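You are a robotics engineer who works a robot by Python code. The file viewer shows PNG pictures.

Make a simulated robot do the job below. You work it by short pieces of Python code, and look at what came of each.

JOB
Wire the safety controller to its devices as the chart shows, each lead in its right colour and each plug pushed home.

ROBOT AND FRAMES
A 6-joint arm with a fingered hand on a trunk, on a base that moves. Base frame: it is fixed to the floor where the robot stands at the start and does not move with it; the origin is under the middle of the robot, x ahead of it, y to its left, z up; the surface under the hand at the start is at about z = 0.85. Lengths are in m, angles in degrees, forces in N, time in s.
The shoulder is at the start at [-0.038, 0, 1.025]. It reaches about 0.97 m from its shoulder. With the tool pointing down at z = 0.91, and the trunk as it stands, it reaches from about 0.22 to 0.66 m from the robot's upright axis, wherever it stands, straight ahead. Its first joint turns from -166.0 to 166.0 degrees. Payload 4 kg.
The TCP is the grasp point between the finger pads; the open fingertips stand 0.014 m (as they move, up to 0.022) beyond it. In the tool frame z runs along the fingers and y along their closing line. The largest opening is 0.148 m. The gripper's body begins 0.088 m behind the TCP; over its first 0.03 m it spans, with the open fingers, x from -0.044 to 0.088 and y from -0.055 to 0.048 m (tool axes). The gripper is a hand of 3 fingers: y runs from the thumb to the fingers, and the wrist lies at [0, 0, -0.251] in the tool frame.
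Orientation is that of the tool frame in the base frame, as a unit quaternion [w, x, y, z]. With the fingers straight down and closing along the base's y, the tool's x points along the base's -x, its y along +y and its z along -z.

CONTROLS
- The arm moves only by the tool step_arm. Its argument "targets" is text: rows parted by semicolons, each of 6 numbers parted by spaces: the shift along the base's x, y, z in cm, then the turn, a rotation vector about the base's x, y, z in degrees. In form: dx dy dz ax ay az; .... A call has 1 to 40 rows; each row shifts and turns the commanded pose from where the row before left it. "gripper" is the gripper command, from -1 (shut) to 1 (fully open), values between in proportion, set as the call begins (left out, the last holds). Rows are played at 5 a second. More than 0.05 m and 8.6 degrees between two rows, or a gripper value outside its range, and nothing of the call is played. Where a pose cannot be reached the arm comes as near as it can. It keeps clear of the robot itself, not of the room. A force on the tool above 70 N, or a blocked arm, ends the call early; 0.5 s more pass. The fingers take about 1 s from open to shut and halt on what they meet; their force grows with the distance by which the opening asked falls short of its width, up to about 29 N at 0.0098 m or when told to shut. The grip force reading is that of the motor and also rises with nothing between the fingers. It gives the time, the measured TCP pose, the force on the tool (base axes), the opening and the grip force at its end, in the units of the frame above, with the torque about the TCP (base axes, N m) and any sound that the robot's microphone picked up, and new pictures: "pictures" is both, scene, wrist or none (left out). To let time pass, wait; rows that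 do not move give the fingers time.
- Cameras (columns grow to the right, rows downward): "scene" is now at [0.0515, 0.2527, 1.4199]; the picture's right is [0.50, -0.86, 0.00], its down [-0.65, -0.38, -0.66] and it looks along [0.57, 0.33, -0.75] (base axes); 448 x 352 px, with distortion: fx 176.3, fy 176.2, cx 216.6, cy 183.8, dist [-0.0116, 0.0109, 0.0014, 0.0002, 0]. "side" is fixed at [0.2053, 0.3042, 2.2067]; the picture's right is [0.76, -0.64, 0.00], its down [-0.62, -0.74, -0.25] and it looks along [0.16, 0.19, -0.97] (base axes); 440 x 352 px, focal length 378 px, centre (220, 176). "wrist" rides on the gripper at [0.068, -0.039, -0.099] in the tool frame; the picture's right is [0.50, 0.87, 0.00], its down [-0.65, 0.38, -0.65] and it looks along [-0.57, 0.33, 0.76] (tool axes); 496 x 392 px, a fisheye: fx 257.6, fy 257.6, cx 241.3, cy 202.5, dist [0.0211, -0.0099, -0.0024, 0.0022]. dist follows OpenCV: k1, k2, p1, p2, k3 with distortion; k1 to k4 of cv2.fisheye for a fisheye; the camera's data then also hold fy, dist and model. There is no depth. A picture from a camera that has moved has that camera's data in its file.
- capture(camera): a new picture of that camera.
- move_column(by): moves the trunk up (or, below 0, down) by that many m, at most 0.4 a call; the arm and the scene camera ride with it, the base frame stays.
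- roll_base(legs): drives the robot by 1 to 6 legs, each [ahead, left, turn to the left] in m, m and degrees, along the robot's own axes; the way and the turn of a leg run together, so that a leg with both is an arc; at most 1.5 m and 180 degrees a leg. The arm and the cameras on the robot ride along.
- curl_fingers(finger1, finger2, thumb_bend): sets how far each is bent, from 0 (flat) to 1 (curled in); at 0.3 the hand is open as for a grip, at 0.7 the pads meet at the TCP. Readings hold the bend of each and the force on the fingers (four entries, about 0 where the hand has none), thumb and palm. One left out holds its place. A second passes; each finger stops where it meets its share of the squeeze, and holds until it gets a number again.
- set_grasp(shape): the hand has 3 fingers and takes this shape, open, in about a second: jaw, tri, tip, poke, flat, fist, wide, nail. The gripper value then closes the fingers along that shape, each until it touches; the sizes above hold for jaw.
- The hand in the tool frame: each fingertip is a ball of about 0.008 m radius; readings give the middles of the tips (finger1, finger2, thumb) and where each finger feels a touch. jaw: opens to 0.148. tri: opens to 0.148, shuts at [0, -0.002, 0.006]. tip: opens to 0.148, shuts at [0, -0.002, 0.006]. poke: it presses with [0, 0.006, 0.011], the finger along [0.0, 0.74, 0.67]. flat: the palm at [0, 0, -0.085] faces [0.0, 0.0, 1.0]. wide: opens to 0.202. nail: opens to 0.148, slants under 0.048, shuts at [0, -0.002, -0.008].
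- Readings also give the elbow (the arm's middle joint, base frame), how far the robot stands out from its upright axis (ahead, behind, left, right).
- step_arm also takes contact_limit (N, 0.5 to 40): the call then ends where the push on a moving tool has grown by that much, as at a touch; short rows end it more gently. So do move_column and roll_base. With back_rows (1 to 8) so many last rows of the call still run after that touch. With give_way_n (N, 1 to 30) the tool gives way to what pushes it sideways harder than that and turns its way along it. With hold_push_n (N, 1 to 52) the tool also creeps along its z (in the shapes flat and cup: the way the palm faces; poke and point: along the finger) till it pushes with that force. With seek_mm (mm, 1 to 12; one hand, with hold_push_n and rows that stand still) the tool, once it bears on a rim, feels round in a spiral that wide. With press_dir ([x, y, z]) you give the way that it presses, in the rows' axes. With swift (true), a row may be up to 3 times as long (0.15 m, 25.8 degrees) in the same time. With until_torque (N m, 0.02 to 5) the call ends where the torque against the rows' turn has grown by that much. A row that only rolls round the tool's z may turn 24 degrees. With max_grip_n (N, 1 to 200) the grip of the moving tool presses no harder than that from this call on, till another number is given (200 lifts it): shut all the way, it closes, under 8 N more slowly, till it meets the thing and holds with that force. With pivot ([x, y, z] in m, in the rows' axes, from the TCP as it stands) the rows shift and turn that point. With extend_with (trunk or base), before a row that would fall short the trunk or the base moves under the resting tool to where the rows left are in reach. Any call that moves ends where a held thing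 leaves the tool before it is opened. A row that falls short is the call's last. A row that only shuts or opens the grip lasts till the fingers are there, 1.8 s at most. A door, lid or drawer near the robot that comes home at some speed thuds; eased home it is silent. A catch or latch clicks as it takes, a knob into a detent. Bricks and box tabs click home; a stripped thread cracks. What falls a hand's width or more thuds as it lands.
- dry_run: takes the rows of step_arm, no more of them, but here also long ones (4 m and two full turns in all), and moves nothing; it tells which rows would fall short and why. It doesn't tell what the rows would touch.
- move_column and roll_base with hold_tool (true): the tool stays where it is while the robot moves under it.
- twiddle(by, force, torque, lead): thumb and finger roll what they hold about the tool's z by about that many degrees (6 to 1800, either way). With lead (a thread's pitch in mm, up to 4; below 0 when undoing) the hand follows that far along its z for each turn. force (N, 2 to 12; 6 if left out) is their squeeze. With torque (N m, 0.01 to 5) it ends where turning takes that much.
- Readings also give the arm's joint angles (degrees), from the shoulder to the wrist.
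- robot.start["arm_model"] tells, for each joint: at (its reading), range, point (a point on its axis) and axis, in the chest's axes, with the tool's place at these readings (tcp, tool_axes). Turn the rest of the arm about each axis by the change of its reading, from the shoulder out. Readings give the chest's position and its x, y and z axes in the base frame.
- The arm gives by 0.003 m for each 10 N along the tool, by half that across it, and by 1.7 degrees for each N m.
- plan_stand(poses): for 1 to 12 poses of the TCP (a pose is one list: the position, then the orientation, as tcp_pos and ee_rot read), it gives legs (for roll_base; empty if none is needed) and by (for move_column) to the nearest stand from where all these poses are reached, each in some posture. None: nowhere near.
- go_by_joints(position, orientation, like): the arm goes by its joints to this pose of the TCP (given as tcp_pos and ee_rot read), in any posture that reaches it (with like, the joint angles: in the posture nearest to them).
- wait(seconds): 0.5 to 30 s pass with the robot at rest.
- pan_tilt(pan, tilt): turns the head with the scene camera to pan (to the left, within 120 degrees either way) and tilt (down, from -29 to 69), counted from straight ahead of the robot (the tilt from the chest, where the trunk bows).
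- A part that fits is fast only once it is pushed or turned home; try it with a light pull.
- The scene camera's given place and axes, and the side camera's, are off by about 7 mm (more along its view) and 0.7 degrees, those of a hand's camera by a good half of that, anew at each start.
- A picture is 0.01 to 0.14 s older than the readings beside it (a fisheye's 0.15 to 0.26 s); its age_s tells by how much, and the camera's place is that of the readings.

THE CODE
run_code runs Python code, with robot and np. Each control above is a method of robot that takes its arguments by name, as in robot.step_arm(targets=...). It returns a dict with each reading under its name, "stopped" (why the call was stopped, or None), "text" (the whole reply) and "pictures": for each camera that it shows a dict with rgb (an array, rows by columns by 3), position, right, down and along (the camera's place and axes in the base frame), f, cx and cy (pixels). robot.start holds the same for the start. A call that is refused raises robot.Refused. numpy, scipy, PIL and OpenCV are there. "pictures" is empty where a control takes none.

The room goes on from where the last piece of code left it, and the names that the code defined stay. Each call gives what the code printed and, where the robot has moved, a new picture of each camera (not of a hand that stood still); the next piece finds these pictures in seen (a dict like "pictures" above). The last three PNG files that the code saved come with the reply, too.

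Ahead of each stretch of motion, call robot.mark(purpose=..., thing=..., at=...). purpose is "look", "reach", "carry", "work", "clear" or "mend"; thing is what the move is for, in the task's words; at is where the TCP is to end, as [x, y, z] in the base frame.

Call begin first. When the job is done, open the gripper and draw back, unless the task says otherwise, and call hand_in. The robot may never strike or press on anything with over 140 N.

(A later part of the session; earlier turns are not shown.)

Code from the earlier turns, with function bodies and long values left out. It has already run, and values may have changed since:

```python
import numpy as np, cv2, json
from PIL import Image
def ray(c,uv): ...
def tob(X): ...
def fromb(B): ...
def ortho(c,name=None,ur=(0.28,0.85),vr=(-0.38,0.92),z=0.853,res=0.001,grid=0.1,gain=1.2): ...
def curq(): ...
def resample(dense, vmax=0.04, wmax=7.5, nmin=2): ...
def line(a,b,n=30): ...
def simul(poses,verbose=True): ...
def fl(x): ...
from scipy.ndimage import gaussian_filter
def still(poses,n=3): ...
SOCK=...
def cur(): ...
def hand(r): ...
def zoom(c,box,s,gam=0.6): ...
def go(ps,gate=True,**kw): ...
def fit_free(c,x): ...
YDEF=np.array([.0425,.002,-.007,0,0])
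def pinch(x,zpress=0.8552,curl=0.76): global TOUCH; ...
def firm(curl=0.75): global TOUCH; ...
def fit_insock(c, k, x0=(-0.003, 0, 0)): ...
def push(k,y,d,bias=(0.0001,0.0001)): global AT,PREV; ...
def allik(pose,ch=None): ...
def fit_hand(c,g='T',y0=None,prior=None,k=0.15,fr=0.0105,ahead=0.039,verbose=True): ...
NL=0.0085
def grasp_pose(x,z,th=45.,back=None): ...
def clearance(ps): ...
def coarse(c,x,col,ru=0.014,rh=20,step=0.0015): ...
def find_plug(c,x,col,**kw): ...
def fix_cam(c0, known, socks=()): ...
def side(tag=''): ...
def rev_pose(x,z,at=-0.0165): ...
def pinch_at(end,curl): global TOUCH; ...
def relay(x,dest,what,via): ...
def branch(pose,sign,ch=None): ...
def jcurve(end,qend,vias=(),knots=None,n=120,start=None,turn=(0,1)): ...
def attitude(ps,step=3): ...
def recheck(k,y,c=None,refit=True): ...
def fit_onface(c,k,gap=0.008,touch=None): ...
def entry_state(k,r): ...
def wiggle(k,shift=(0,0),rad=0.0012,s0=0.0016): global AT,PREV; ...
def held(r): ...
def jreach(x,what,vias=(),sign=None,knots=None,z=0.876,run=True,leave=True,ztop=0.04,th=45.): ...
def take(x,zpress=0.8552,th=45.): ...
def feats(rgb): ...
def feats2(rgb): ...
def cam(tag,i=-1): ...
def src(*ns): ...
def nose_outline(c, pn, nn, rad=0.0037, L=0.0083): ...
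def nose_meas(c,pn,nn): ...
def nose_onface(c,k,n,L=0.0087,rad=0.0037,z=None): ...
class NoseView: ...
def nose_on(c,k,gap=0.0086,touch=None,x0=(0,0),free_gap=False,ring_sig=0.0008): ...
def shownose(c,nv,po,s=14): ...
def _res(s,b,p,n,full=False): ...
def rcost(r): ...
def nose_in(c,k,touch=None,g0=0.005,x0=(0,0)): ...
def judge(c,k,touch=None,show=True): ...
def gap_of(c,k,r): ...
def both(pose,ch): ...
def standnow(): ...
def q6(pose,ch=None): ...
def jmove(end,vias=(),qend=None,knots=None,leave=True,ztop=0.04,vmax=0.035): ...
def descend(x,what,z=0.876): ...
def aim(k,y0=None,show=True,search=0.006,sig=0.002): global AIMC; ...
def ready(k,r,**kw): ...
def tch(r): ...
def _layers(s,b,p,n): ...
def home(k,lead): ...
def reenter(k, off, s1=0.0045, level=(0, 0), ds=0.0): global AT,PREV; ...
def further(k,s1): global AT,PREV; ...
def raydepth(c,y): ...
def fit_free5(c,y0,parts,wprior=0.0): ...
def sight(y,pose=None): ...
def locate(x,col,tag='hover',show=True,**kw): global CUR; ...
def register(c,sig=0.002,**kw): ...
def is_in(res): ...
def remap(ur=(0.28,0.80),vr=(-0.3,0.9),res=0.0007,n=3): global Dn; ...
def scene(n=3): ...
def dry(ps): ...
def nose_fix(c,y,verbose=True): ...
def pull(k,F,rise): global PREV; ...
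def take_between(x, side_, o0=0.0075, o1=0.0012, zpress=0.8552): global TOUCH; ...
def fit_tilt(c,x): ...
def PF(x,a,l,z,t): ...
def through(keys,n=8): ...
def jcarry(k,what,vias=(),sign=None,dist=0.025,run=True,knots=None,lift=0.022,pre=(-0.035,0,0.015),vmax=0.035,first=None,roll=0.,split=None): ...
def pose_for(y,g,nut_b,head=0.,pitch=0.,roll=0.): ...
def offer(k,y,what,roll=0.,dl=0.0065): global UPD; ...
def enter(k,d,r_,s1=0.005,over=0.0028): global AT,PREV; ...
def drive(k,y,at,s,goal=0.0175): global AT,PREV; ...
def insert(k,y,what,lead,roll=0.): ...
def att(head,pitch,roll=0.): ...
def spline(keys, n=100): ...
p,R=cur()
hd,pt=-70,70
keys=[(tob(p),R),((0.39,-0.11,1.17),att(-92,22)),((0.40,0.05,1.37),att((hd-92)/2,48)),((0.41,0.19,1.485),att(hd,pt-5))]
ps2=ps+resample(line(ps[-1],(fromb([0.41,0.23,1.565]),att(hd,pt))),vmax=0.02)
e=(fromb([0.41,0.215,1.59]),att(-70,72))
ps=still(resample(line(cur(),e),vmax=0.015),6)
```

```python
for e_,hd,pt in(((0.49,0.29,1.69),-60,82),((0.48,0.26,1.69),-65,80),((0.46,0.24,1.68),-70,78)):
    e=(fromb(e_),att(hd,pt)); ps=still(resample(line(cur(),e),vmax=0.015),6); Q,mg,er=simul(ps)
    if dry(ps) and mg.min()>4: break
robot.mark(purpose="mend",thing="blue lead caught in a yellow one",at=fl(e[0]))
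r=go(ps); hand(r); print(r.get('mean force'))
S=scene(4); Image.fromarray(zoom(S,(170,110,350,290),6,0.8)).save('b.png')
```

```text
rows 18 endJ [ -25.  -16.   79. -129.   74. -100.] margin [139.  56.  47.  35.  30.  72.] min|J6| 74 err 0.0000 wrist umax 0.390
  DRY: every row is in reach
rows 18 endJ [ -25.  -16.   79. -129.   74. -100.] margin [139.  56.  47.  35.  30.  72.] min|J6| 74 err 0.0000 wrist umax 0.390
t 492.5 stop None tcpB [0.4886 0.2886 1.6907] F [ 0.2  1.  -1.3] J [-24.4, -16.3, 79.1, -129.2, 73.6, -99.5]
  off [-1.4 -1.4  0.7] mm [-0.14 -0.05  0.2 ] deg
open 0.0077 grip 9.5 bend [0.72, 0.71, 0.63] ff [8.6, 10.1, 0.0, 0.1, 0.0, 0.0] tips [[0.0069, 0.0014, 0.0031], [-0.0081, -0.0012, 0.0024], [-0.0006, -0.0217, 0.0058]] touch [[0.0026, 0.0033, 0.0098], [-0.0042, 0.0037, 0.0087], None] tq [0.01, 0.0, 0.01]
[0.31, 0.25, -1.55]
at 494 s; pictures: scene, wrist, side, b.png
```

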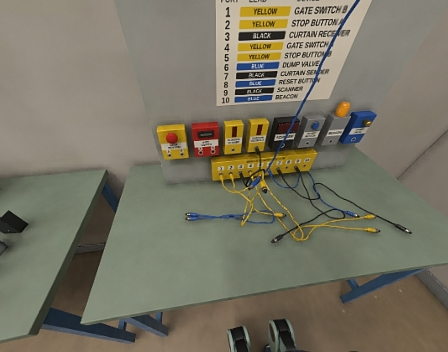

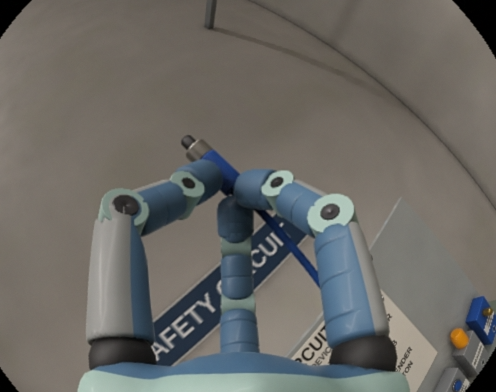

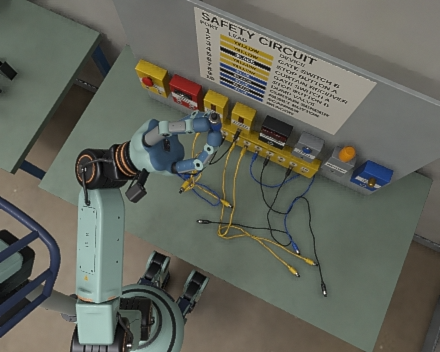

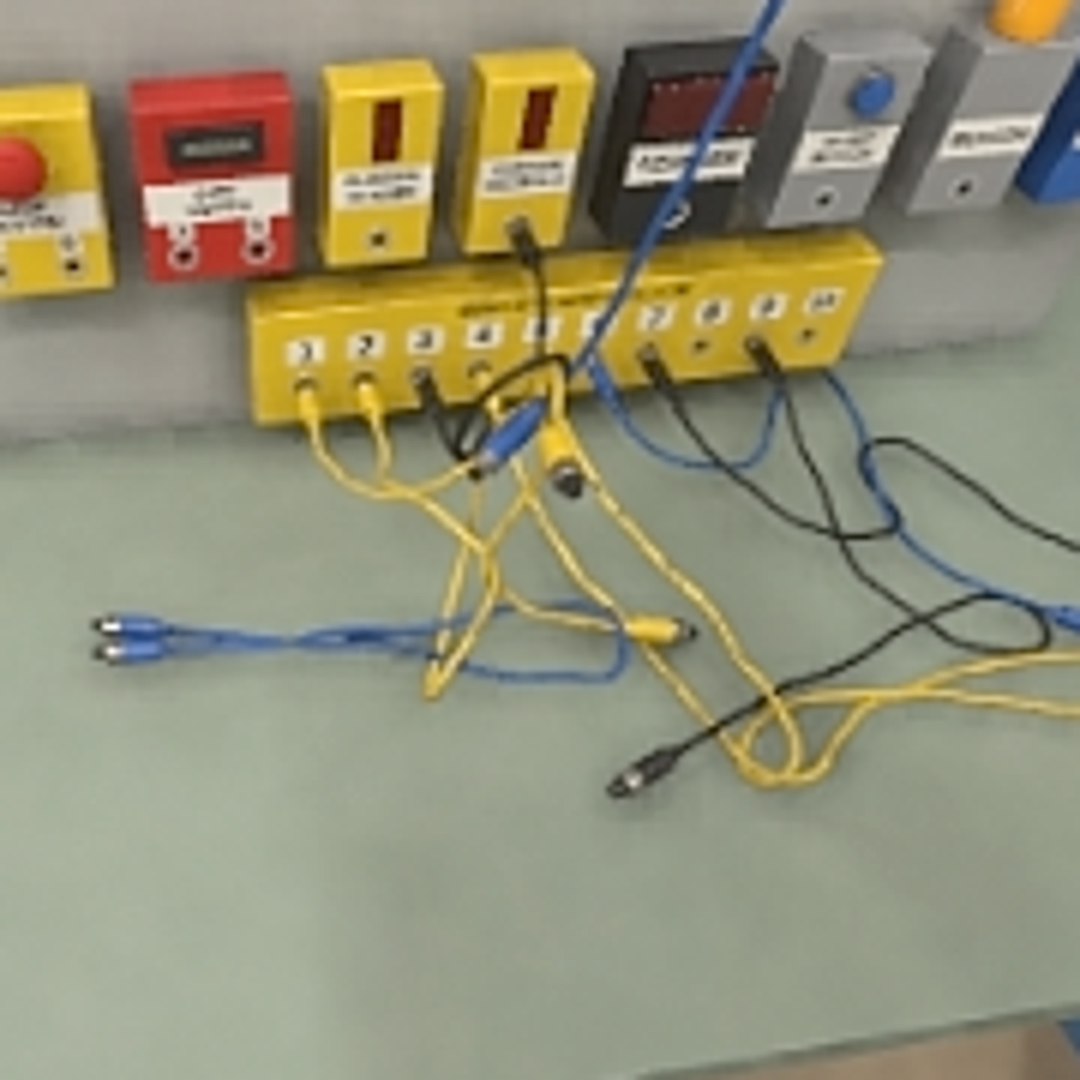

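```python
S=scene(10)
from scipy.signal import fftconvolve
def sharp(c,box,s,amt=0.9,gam=0.8):
    a=c['rgb'].astype(float); a=a+amt*(a-gaussian_filter(a,(1,1,0))); im=Image.fromarray(np.clip(a,0,255).astype(np.uint8)).crop(box).resize(((box[2]-box[0])*s,(box[3]-box[1])*s),Image.LANCZOS)
    return np.clip(255*(np.array(im)/255.)**gam*1.1,0,255).astype(np.uint8)
Image.fromarray(sharp(S,(215,155,295,235),13)).save('a.png')
Dn=side(); Image.fromarray(sharp(Dn,(150,120,260,230),9)).save('b.png')
p,R=cur()
for nm,uv in(('tail',(262.3,175.8)),('nose',(249,188.5)),('yA2 nose',(264.8,190.5))):
    d=ray(S,np.array([uv]))[0]; o=np.array(S['position']); ts=np.arange(0.3,0.9,0.05); print(nm,[(tob(o+d*t).round(3).tolist(),round(float(np.linalg.norm(o+d*t-p)),3)) for t in ts[2:8]])
```

```text
tail [([0.458, 0.428, 1.164], 0.546), ([0.491, 0.411, 1.131], 0.572), ([0.525, 0.393, 1.099], 0.602), ([0.558, 0.375, 1.066], 0.634), ([0.592, 0.358, 1.033], 0.669), ([0.625, 0.34, 1.001], 0.705)]
nose [([0.447, 0.458, 1.14], 0.578), ([0.479, 0.444, 1.104], 0.607), ([0.511, 0.43, 1.068], 0.639), ([0.543, 0.417, 1.033], 0.673), ([0.575, 0.403, 0.997], 0.708), ([0.608, 0.389, 0.961], 0.746)]
yA2 nose [([0.434, 0.427, 1.142], 0.568), ([0.464, 0.409, 1.107], 0.597), ([0.495, 0.391, 1.071], 0.628), ([0.525, 0.373, 1.036], 0.661), ([0.556, 0.355, 1.001], 0.697), ([0.586, 0.337, 0.965], 0.734)]
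at 496 s; pictures: a.png, b.png
```

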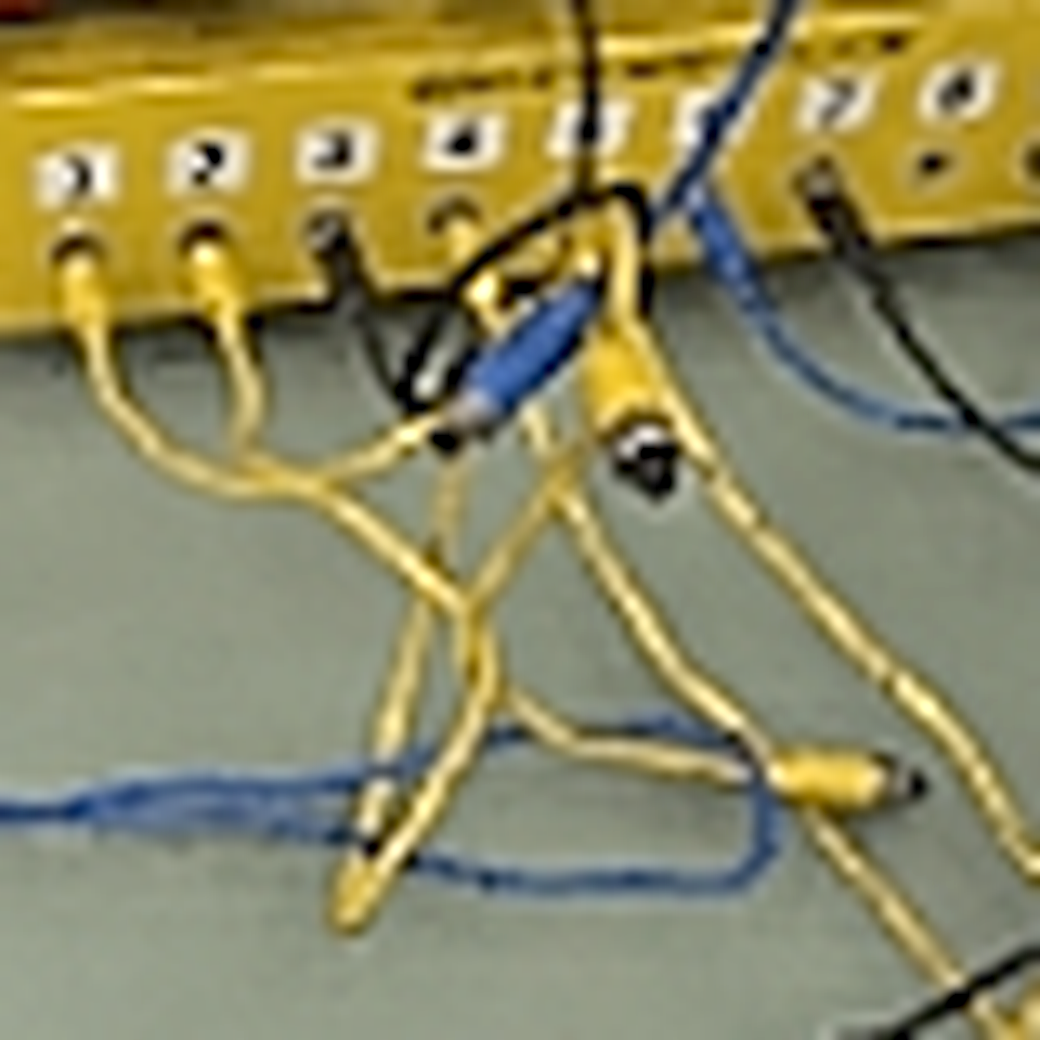

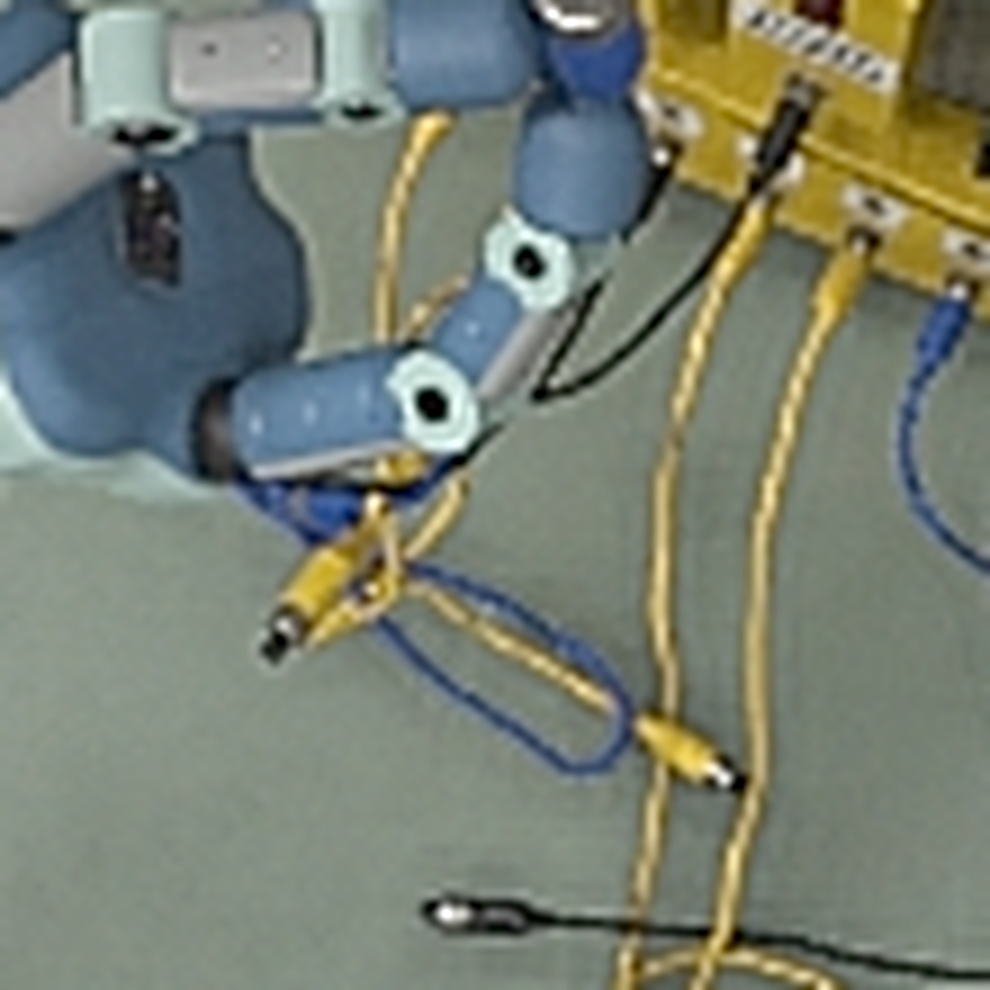

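```python
for e_,hd,pt in(((0.53,0.52,1.70),-15,82),((0.53,0.50,1.70),0,82),((0.54,0.50,1.70),-30,85)):
    e=(fromb(e_),att(hd,pt)); ps=still(resample(line(cur(),e),vmax=0.03,wmax=6),6); Q,mg,er=simul(ps); print(Q[::3].round().tolist())
    if dry(ps) and mg.min()>4: break
```

```text
rows 16 endJ [ -53.  -12.   76. -131.   58.  -92.] margin [111.  67.  67.  33.  42.  73.] min|J6| 58 err 0.0000 wrist umax 0.383
[[-27.0, -16.0, 79.0, -130.0, 73.0, -99.0], [-40.0, -16.0, 80.0, -131.0, 71.0, -99.0], [-49.0, -15.0, 78.0, -131.0, 65.0, -96.0], [-53.0, -12.0, 76.0, -131.0, 58.0, -92.0], [-53.0, -12.0, 76.0, -131.0, 58.0, -92.0], [-53.0, -12.0, 76.0, -131.0, 58.0, -92.0]]
  DRY: would fall short: row 5, 6, 7, 8, 9, 10 (row 5: the arm would meet the robot's body; short by 0.02 m and 4.0 degrees; the last pose is in reach with the trunk m
rows 18 endJ [ -42.  -20.   82. -133.   38.  -74.] margin [121.  63.  64.  31.  42.  73.] min|J6| 38 err 0.0000 wrist umax 0.382
[[-26.0, -17.0, 80.0, -129.0, 73.0, -99.0], [-35.0, -19.0, 82.0, -130.0, 66.0, -95.0], [-41.0, -21.0, 83.0, -130.0, 57.0, -90.0], [-43.0, -21.0, 83.0, -131.0, 45.0, -80.0], [-42.0, -20.0, 82.0, -133.0, 38.0, -74.0], [-42.0, -20.0, 82.0, -133.0, 38.0, -74.0]]
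  DRY: would fall short: row 8, 9, 10, 11, 12 (row 8: the arm would meet the robot's body; short by 0.016 m and 4.0 degrees; the last pose is in reach with the trunk m
rows 15 endJ [ -50.   -6.   71. -135.   68.  -96.] margin [114.  68.  68.  29.  41.  72.] min|J6| 68 err 0.0000 wrist umax 0.386
[[-26.0, -16.0, 79.0, -130.0, 74.0, -100.0], [-39.0, -13.0, 77.0, -133.0, 74.0, -100.0], [-47.0, -9.0, 73.0, -135.0, 71.0, -98.0], [-50.0, -6.0, 71.0, -135.0, 68.0, -96.0], [-50.0, -6.0, 71.0, -135.0, 68.0, -96.0]]
  DRY: would fall short: row 6, 7, 8, 9 (row 6: the arm would meet the robot's body; short by 0.026 m and 4.0 degrees; the last pose is in reach with the trunk moved b
at 496 s; pictures: scene, wrist, side
```

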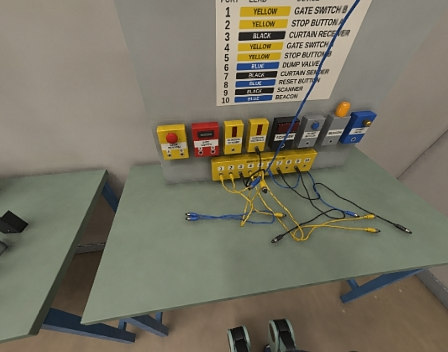

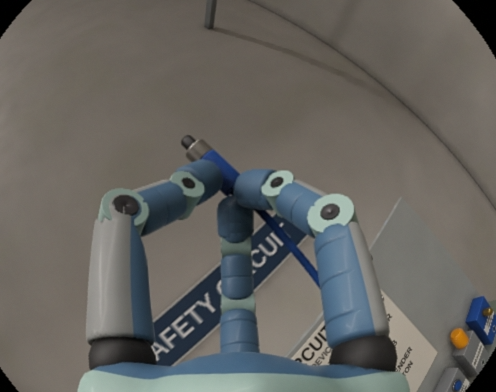

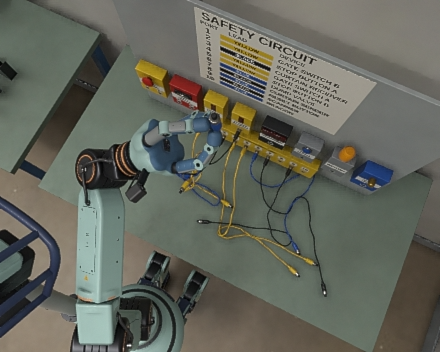

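```python
for e_,hd,pt in(((0.55,0.52,1.70),45,80),((0.55,0.50,1.70),55,75),((0.54,0.47,1.70),55,75)):
    e=(fromb(e_),att(hd,pt)); qe=branch(e,-1); print(np.degrees(qe).round())
    ps=still(resample(jcurve(e,qe,[(0.53,0.40,1.70)]),vmax=0.03,wmax=6.5),6); Q,mg,er=simul(ps); attitude(ps); print(Q[::3].round().tolist())
    if dry(ps) and mg.min()>4: break
```

```text
[ -1. -15.  74. -60. -41. -99.]
rows 24 endJ [ -1. -15.  74. -60. -41. -99.] margin [135.  58.  67.  36.  43.  73.] min|J6| 3 err 0.0000 wrist umax 0.405
  head/pitch/roll [(-55, 81, 0), (-34, 76, -1), (-15, 72, -1), (3, 71, -1), (21, 72, -1), (37, 77, 0), (44, 80, 0), (44, 80, 0)]
[[-25.0, -17.0, 79.0, -128.0, 72.0, -99.0], [-29.0, -22.0, 80.0, -119.0, 57.0, -99.0], [-27.0, -26.0, 80.0, -108.0, 38.0, -99.0], [-18.0, -26.0, 78.0, -93.0, 14.0, -99.0], [-7.0, -24.0, 77.0, -78.0, -12.0, -99.0], [-2.0, -18.0, 76.0, -65.0, -33.0, -99.0], [-1.0, -15.0, 74.0, -60.0, -41.0, -99.0], [-1.0, -15.0, 74.0, -60.0, -41.0, -99.0]]
  DRY: every row is in reach
at 496 s; pictures: scene, wrist, side
```

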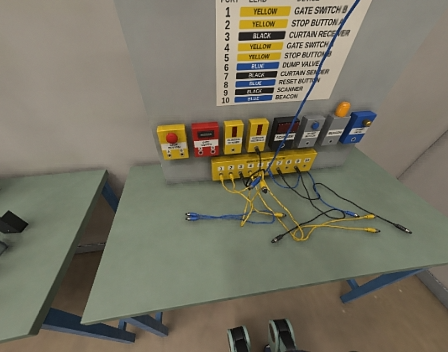

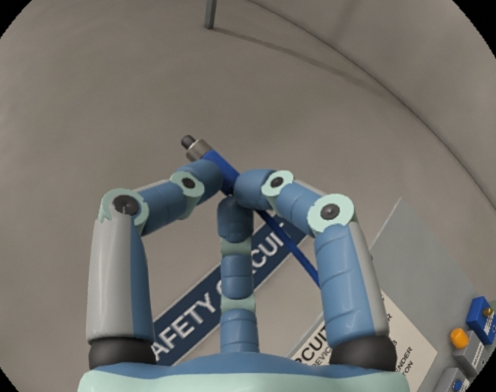

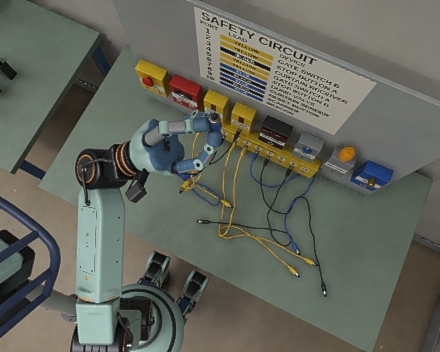

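```python
robot.mark(purpose="mend",thing="blue lead caught in a yellow one",at=fl(e[0]))
r=go(ps); hand(r); print(r.get('mean force'))
S=scene(6); Image.fromarray(sharp(S,(175,130,315,270),8)).save('a.png')
Dn=side(); Image.fromarray(sharp(Dn,(130,110,270,240),8)).save('b.png')
```

```text
rows 24 endJ [ -1. -15.  74. -60. -41. -99.] margin [135.  58.  67.  36.  43.  73.] min|J6| 3 err 0.0000 wrist umax 0.405
t 500.8 stop None tcpB [0.5507 0.5214 1.6987] F [-0.5  0.1 -1.6] J [-1.6, -15.2, 74.5, -59.0, -41.3, -100.0]
  off [ 0.7  1.4 -1.3] mm [ 0.21 -0.23  0.04] deg
open 0.0078 grip 10.1 bend [0.72, 0.71, 0.63] ff [9.4, 10.7, 0.0, 0.0, 0.1, 0.0] tips [[0.0069, 0.0014, 0.0031], [-0.0081, -0.0012, 0.0024], [-0.0006, -0.0217, 0.0058]] touch [[0.0016, 0.0026, 0.0099], [-0.0043, 0.0023, 0.0087], None] tq [-0.01, -0.03, 0.05]
[0.0, -0.07, -1.16]
at 501 s; pictures: scene, wrist, side, a.png, b.png
```

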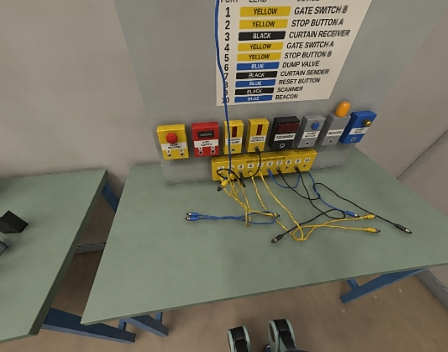

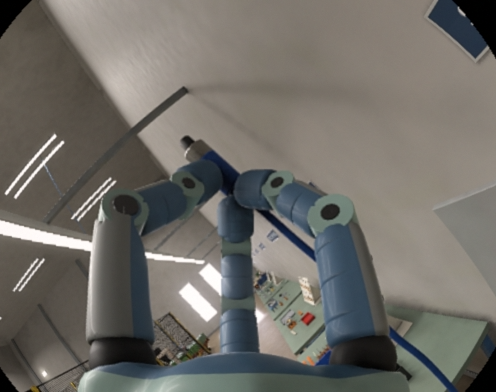

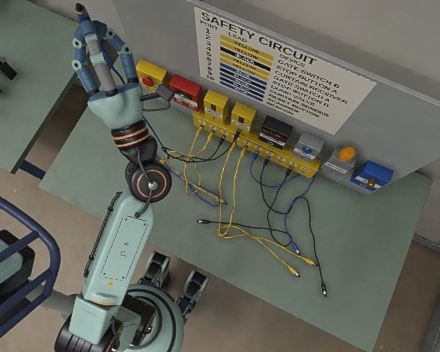

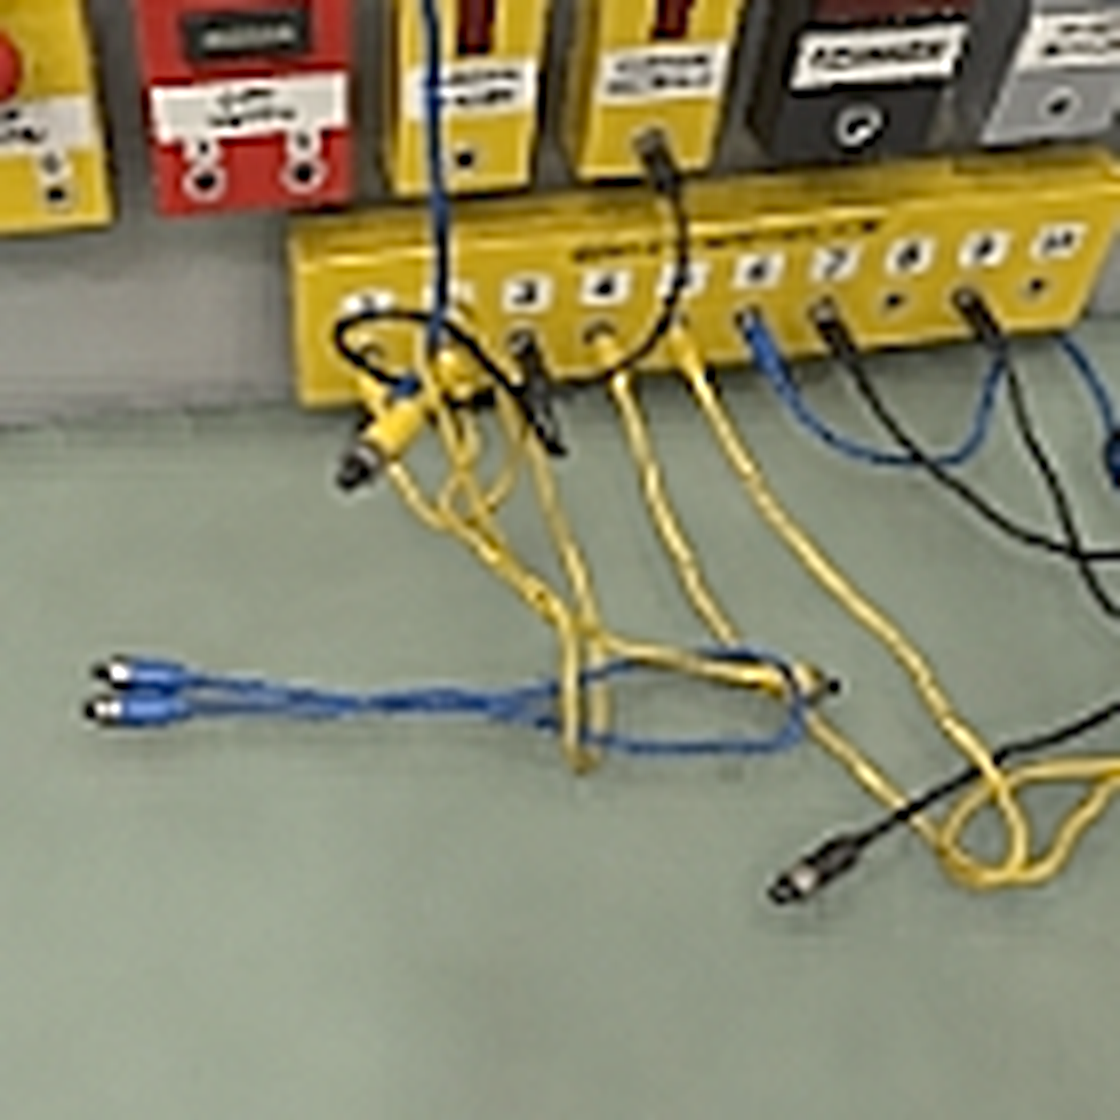

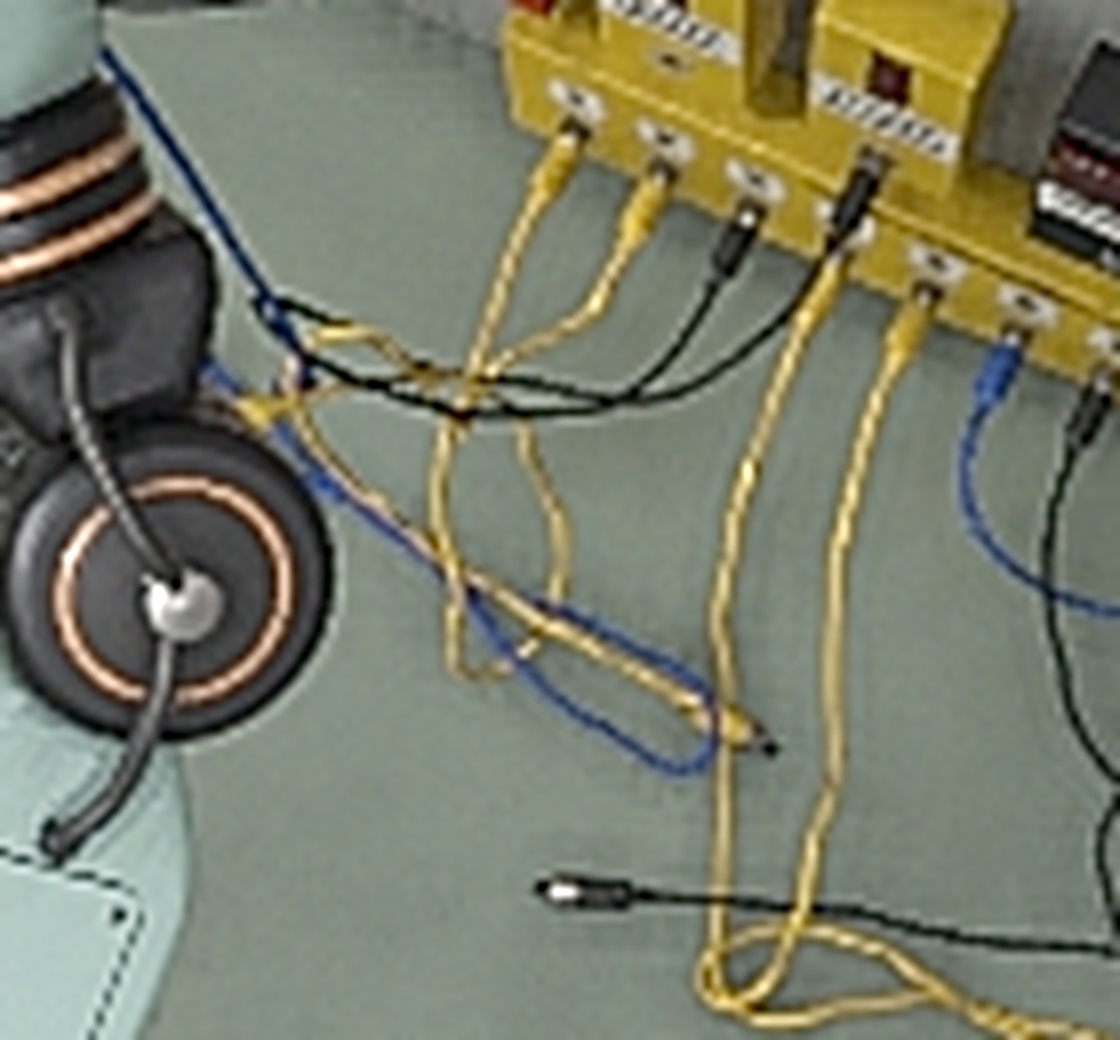

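```python
for e_,hd,pt in(((0.50,0.48,1.53),50,75),((0.51,0.47,1.53),65,70),((0.52,0.45,1.53),70,65)):
    e=(fromb(e_),att(hd,pt)); ps=still(resample(line(cur(),e),vmax=0.022,wmax=6),6); Q,mg,er=simul(ps)
    if dry(ps) and mg.min()>4: break
robot.mark(purpose="mend",thing="blue lead caught in a yellow one",at=fl(e[0]))
r=go(ps); hand(r); print(r.get('mean force'))
S=scene(6); Image.fromarray(sharp(S,(175,160,315,280),8)).save('a.png')
Dn=side(); Image.fromarray(sharp(Dn,(130,110,270,240),8)).save('b.png')
```

```text
rows 16 endJ [  16.  -26.  111.  -53.  -72. -107.] margin [148.  58.  36. 106.  43.  65.] min|J6| 43 err 0.0000 wrist umax 0.404
  DRY: every row is in reach
rows 16 endJ [  16.  -26.  111.  -53.  -72. -107.] margin [148.  58.  36. 106.  43.  65.] min|J6| 43 err 0.0000 wrist umax 0.404
t 504.6 stop None tcpB [0.4993 0.4796 1.5292] F [-1.5 -0.6  1.1] J [15.7, -26.3, 110.6, -53.4, -71.9, -107.0]
  off [-0.7 -0.4 -0.8] mm [ 0.03 -0.32  0.02] deg
open 0.0079 grip 10.2 bend [0.72, 0.71, 0.63] ff [9.4, 11.0, 0.0, 0.1, 0.3, 0.0] tips [[0.0059, 0.0014, 0.0028], [-0.0081, -0.0012, 0.0024], [-0.0006, -0.0217, 0.0058]] touch [[0.0019, 0.0027, 0.0094], [-0.0034, 0.002, 0.0105], None] tq [0.02, -0.02, -0.01]
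[0.04, -0.1, -0.51]
at 505 s; pictures: scene, wrist, side, a.png, b.png
```

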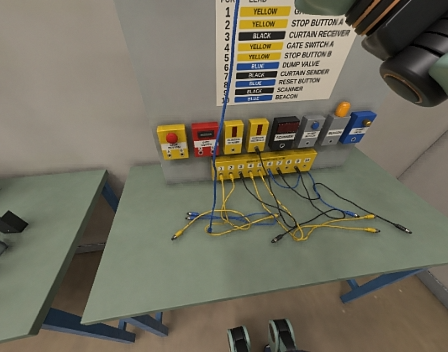

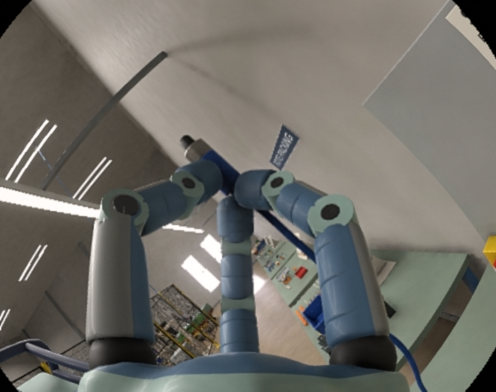

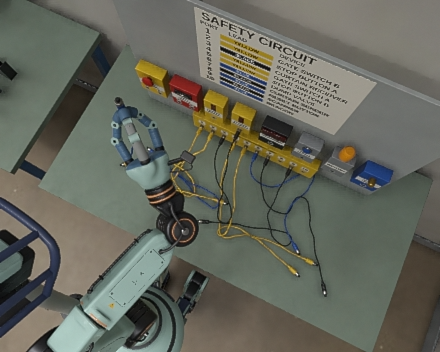

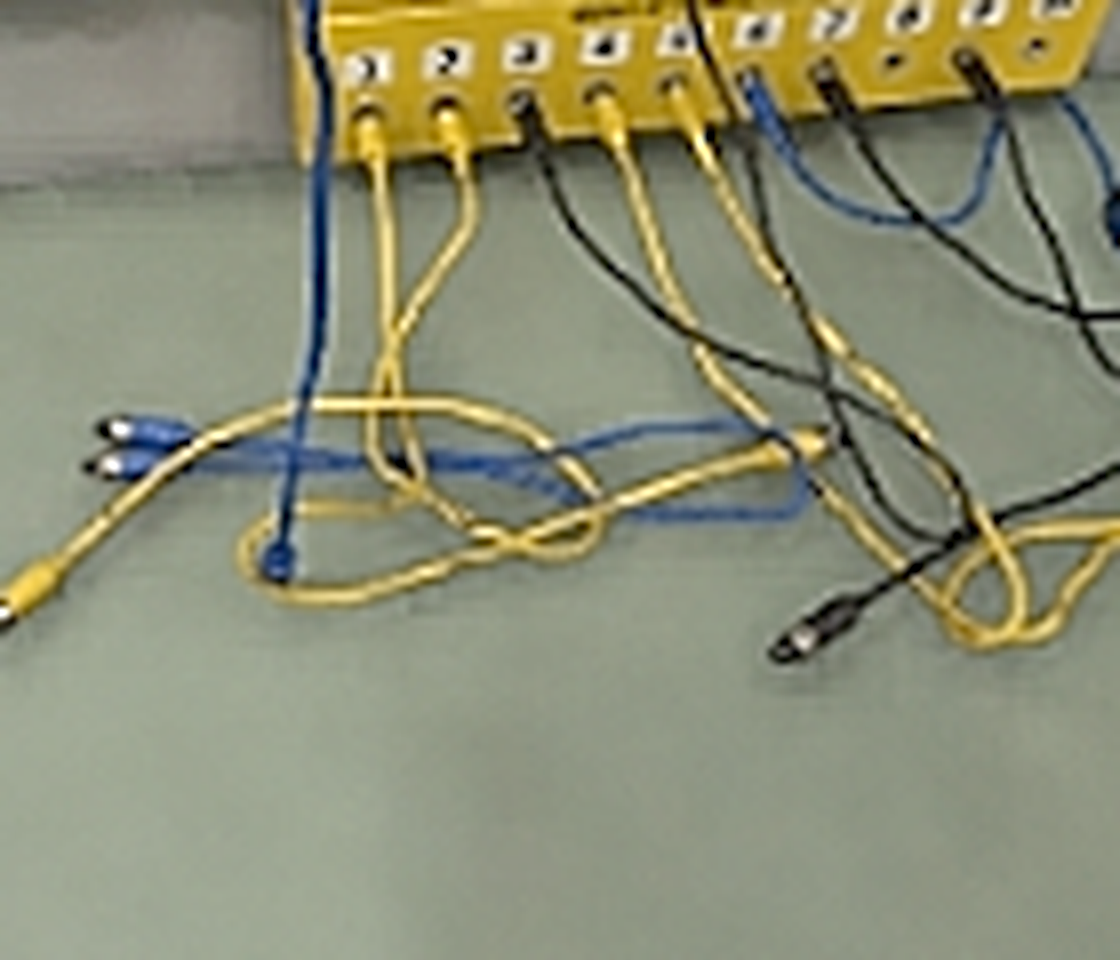

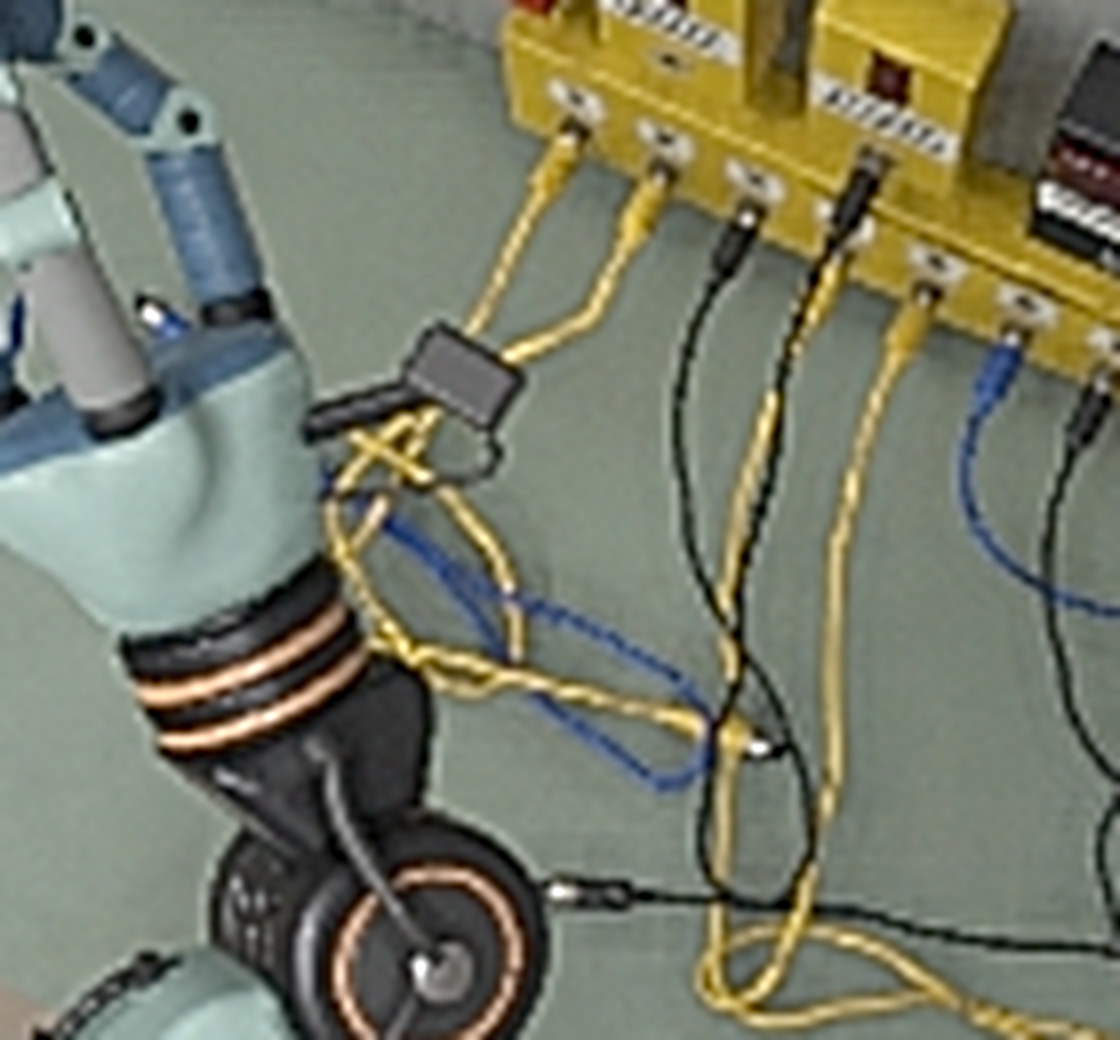

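```python
p,R=cur(); endp=pose_for(YDEF,'T',SOCK['p10']+[-0.027-NL,0,0.001]); e=tob(endp[0]); qe=branch(endp,-1); print(np.degrees(qe).round(),np.degrees(curq()).round())
for mid in ((0.39,0.44),(0.40,0.43)):
    A=(fromb([mid[0],mid[1],1.565]),att(80,62)); keys=[(tob(p),R),((0.495,0.48,1.59),att(52,75)),((0.44,0.46,1.595),att(68,68)),(tob(A[0]),A[1])]
    ps1=still(resample(spline(keys),vmax=0.02,wmax=5),5); Q,mg,er=simul(ps1)
    if dry(ps1) and mg.min()>4: break
robot.mark(purpose="carry",thing="blue lead to port 10",at=fl(endp[0]))
r=go(ps1); hand(r); print(r.get('mean force'))
S=scene(3); Image.fromarray(sharp(S,(160,160,315,300),7)).save('a.png')
```

```text
[  37.   25.  102.  -97.  -30. -105.] [  16.  -26.  111.  -53.  -72. -107.]
rows 16 endJ [  44.  -18.   90.  -58. -117.  -70.] margin [120.  58.  38. 105.  -2.  66.] min|J6| 70 err 0.0000 wrist umax 0.364
  DRY: would fall short: row 8, 9, 10, 11 (row 8: the arm would meet the robot's body; short by 0.008 m and 2.0 degrees; another posture of the arm reaches the last po
rows 16 endJ [  44.  -16.   88.  -58. -117.  -70.] margin [120.  58.  38. 105.  -2.  66.] min|J6| 70 err 0.0000 wrist umax 0.363
  DRY: would fall short: row 8, 9, 10, 11 (row 8: the arm would meet the robot's body; short by 0.007 m and 2.0 degrees; another posture of the arm reaches the last po
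rows 16 endJ [  44.  -16.   88.  -58. -117.  -70.] margin [120.  58.  38. 105.  -2.  66.] min|J6| 70 err 0.0000 wrist umax 0.363
Traceback (most recent call last):
  File "code162", line 7, in <module>
    r=go(ps1); hand(r); print(r.get('mean force'))
  File "code47", line 10, in go
    assert t.startswith('every row is in reach'),t[:500]
           ~~~~~~~~~~~~^^^^^^^^^^^^^^^^^^^^^^^^^
AssertionError: would fall short: row 8, 9, 10, 11 (row 8: the arm would meet the robot's body; short by 0.007 m and 2.0 degrees; another posture of the arm reaches the last pose; with extend_with the robot looks for a place from which the rows are in reach)
fingertips at the last pose, as now bent (base frame): [[0.19, 0.563, 1.566], [0.177, 0.559, 1.567], [0.185, 0.558, 1.588]]
at 505 s; pictures: scene, wrist, side
```

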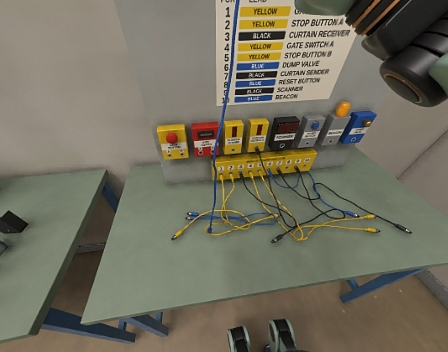

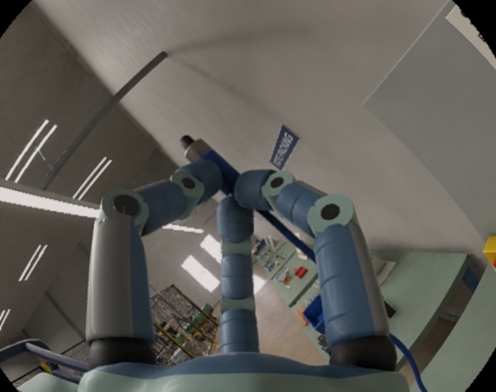

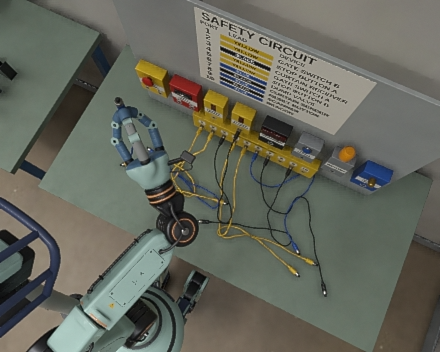

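```python
cands=[]
for (u_,v_),hd,pt in(((0.40,0.36),50,65),((0.39,0.32),45,65),((0.38,0.26),35,65),((0.42,0.40),45,60)):
    A=(fromb([u_,v_,1.57]),att(hd,pt)); keys=[(tob(p),R),((0.495,0.475,1.585),att(50,75)),((0.5*(0.5+u_)-0.02,0.5*(0.48+v_),1.595),att((50+hd)/2,(75+pt)/2)),(tob(A[0]),A[1])]
    ps1=still(resample(spline(keys),vmax=0.02,wmax=5),3); Q,mg,er=simul(ps1); cands.append((dry(ps1),ps1))
```

```text
rows 15 endJ [  68.  -24.   99.  -54. -110.  -70.] margin [ 96.  55.  38. 106.   5.  66.] min|J6| 69 err 0.0000 wrist umax 0.360
  DRY: would fall short: row 8, 9, 10, 11, 12 (row 8: the arm would meet the robot's body; short by 0.012 m and 1.0 degrees; the last pose is in reach with the trunk m
rows 17 endJ [  76.  -22.   99.  -52. -113.  -69.] margin [ 88.  55.  38. 106.   2.  66.] min|J6| 69 err 0.0000 wrist umax 0.360
  DRY: would fall short: row 8, 9, 10, 11, 12, 13, 14 (row 8: the arm would meet the robot's body; short by 0.011 m and 0.0 degrees; the last pose is in reach with the
rows 20 endJ [  86.  -19.   98.  -52. -113.  -69.] margin [ 78.  54.  38. 106.   2.  66.] min|J6| 69 err 0.0000 wrist umax 0.360
  DRY: would fall short: row 8, 9, 10, 11, 12, 13, 14, 15, 16, 17 (row 8: the arm would meet the robot's body; short by 0.007 m and 0.0 degrees; another posture of the
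rows 14 endJ [  63.  -29.   99.  -61. -100.  -71.] margin [101.  53.  37. 103.  15.  66.] min|J6| 69 err 0.0000 wrist umax 0.360
  DRY: would fall short: row 8, 9, 10, 11 (row 8: the arm would meet the robot's body; short by 0.01 m and 1.0 degrees; no clear posture reaches the last pose from her
at 505 s; pictures: scene, wrist, side
```

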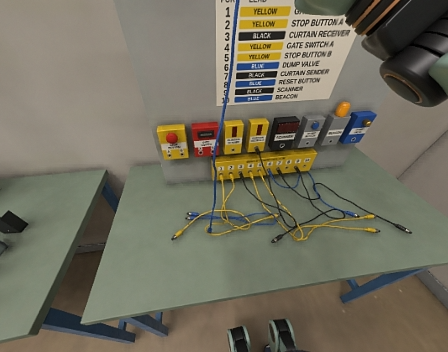

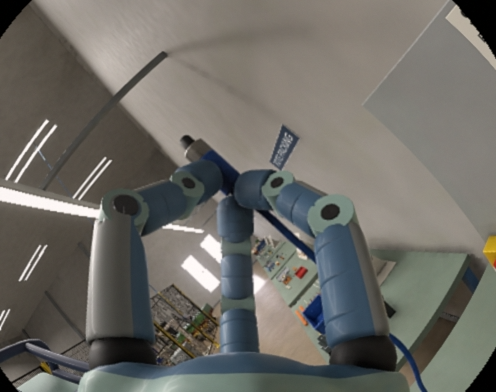

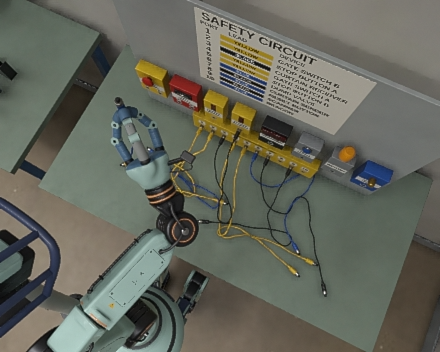

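```python
S=scene(3); d=ray(S,np.array([[209.5,230.]]))[0]; o=np.array(S['position']); print([tob(o+d*(z_-o[2])/d[2]).round(3).tolist() for z_ in(0.87,0.89,0.91)])
ortho(S,'a.png',ur=(0.3,0.75),vr=(0.2,0.75),z=0.855,res=0.0006,gain=1.35,grid=0.05)
cands=[]
for (u_,v_),hd,pt in(((0.455,0.50),42,62),((0.45,0.52),50,62),((0.46,0.48),35,58),((0.47,0.50),40,50)):
    A=(fromb([u_,v_,1.565]),att(hd,pt)); keys=[(tob(p),R),((0.497,0.48,1.575),att(50,74)),(tob(A[0]),A[1])]
    ps1=still(resample(spline(keys),vmax=0.02,wmax=5),3); Q,mg,er=simul(ps1); cands.append((dry(ps1),ps1))
```

```text
[[0.514, 0.547, 0.87], [0.502, 0.547, 0.89], [0.491, 0.548, 0.91]]
rows 10 endJ [ 17. -37. 104. -75. -56. -86.] margin [146.  47.  38.  89.  43.  66.] min|J6| 56 err 0.0000 wrist umax 0.360
  DRY: every row is in reach
rows 10 endJ [ 16. -34. 102. -74. -63. -85.] margin [145.  50.  38.  90.  43.  66.] min|J6| 63 err 0.0000 wrist umax 0.360
  DRY: every row is in reach
rows 11 endJ [ 20. -38. 101. -82. -52. -79.] margin [144.  46.  38.  82.  43.  66.] min|J6| 52 err 0.0000 wrist umax 0.360
  DRY: every row is in reach
rows 12 endJ [ 18. -34.  92. -94. -57. -68.] margin [143.  50.  38.  70.  43.  66.] min|J6| 57 err 0.0000 wrist umax 0.360
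  DRY: every row is in reach
at 505 s; pictures: scene, wrist, side, a.png
```

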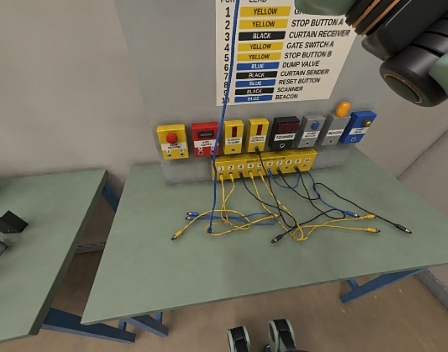

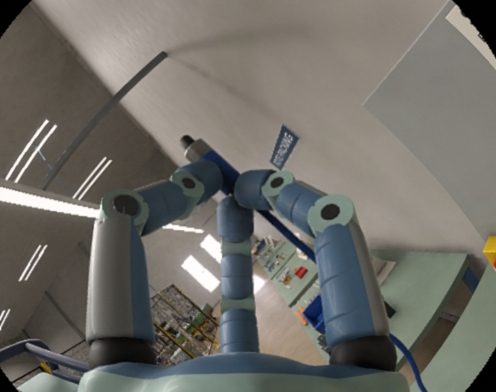

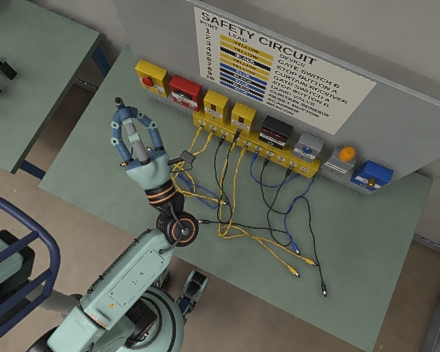

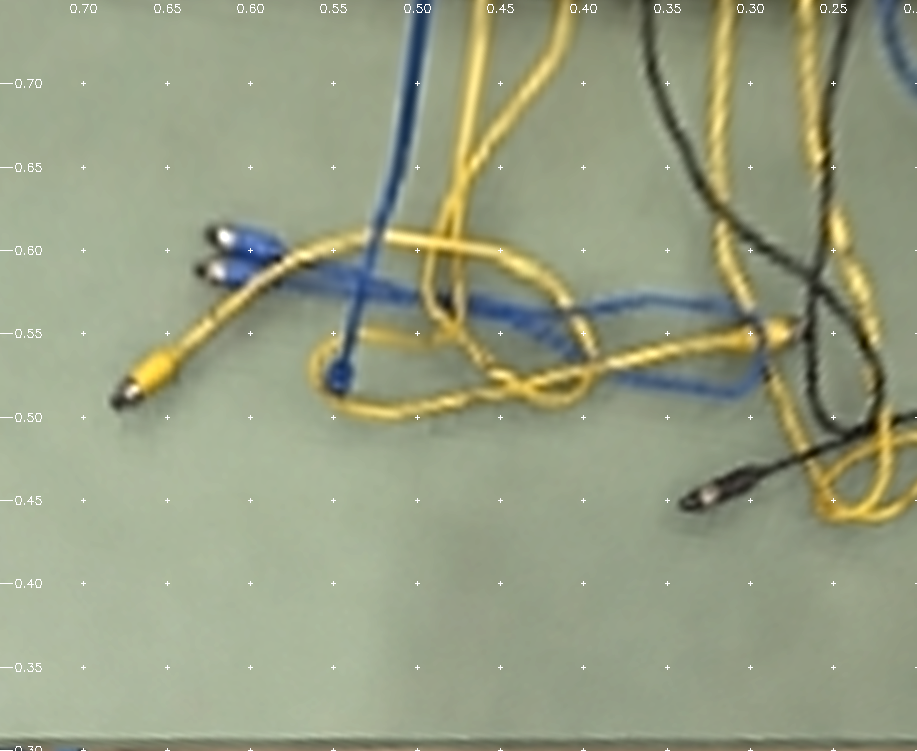

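```python
A=(fromb([0.455,0.475,1.575]),att(36,58)); keys=[(tob(p),R),((0.498,0.505,1.585),att(52,74)),((0.48,0.50,1.595),att(45,67)),(tob(A[0]),A[1])]
ps1=still(resample(spline(keys),vmax=0.016,wmax=4),6); Q,mg,er=simul(ps1)
if dry(ps1):
    robot.mark(purpose="carry",thing="blue lead to port 10",at=fl(endp[0]))
    r=go(ps1); hand(r); print(r.get('mean force'))
    S=scene(3); Image.fromarray(sharp(S,(160,160,315,300),7)).save('a.png')
```

```text
rows 17 endJ [ 27. -38.  99. -81. -59. -76.] margin [137.  46.  37.  83.  44.  65.] min|J6| 55 err 0.0000 wrist umax 0.363
  DRY: every row is in reach
rows 17 endJ [ 27. -38.  99. -81. -59. -76.] margin [137.  46.  37.  83.  44.  65.] min|J6| 55 err 0.0000 wrist umax 0.363
t 508.5 stop None tcpB [0.4554 0.4758 1.5758] F [ 0.2 -0.8 -1.1] J [26.9, -37.4, 98.7, -81.2, -58.9, -75.3]
  off [0.4 0.8 0.8] mm [-0.18  0.3   0.17] deg
open 0.0079 grip 11.1 bend [0.72, 0.71, 0.63] ff [9.4, 10.6, 0.1, 0.1, 0.5, 0.0] tips [[0.0059, 0.0014, 0.0028], [-0.0067, 0.0005, 0.0029], [-0.0006, -0.0217, 0.0058]] touch [[0.0028, 0.0039, 0.0096], [-0.0035, 0.0021, 0.0092], [0.0007, -0.0184, 0.013]] tq [-0.02, -0.03, -0.02]
[-0.05, 0.27, -0.67]
at 510 s; pictures: scene, wrist, side, a.png
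```

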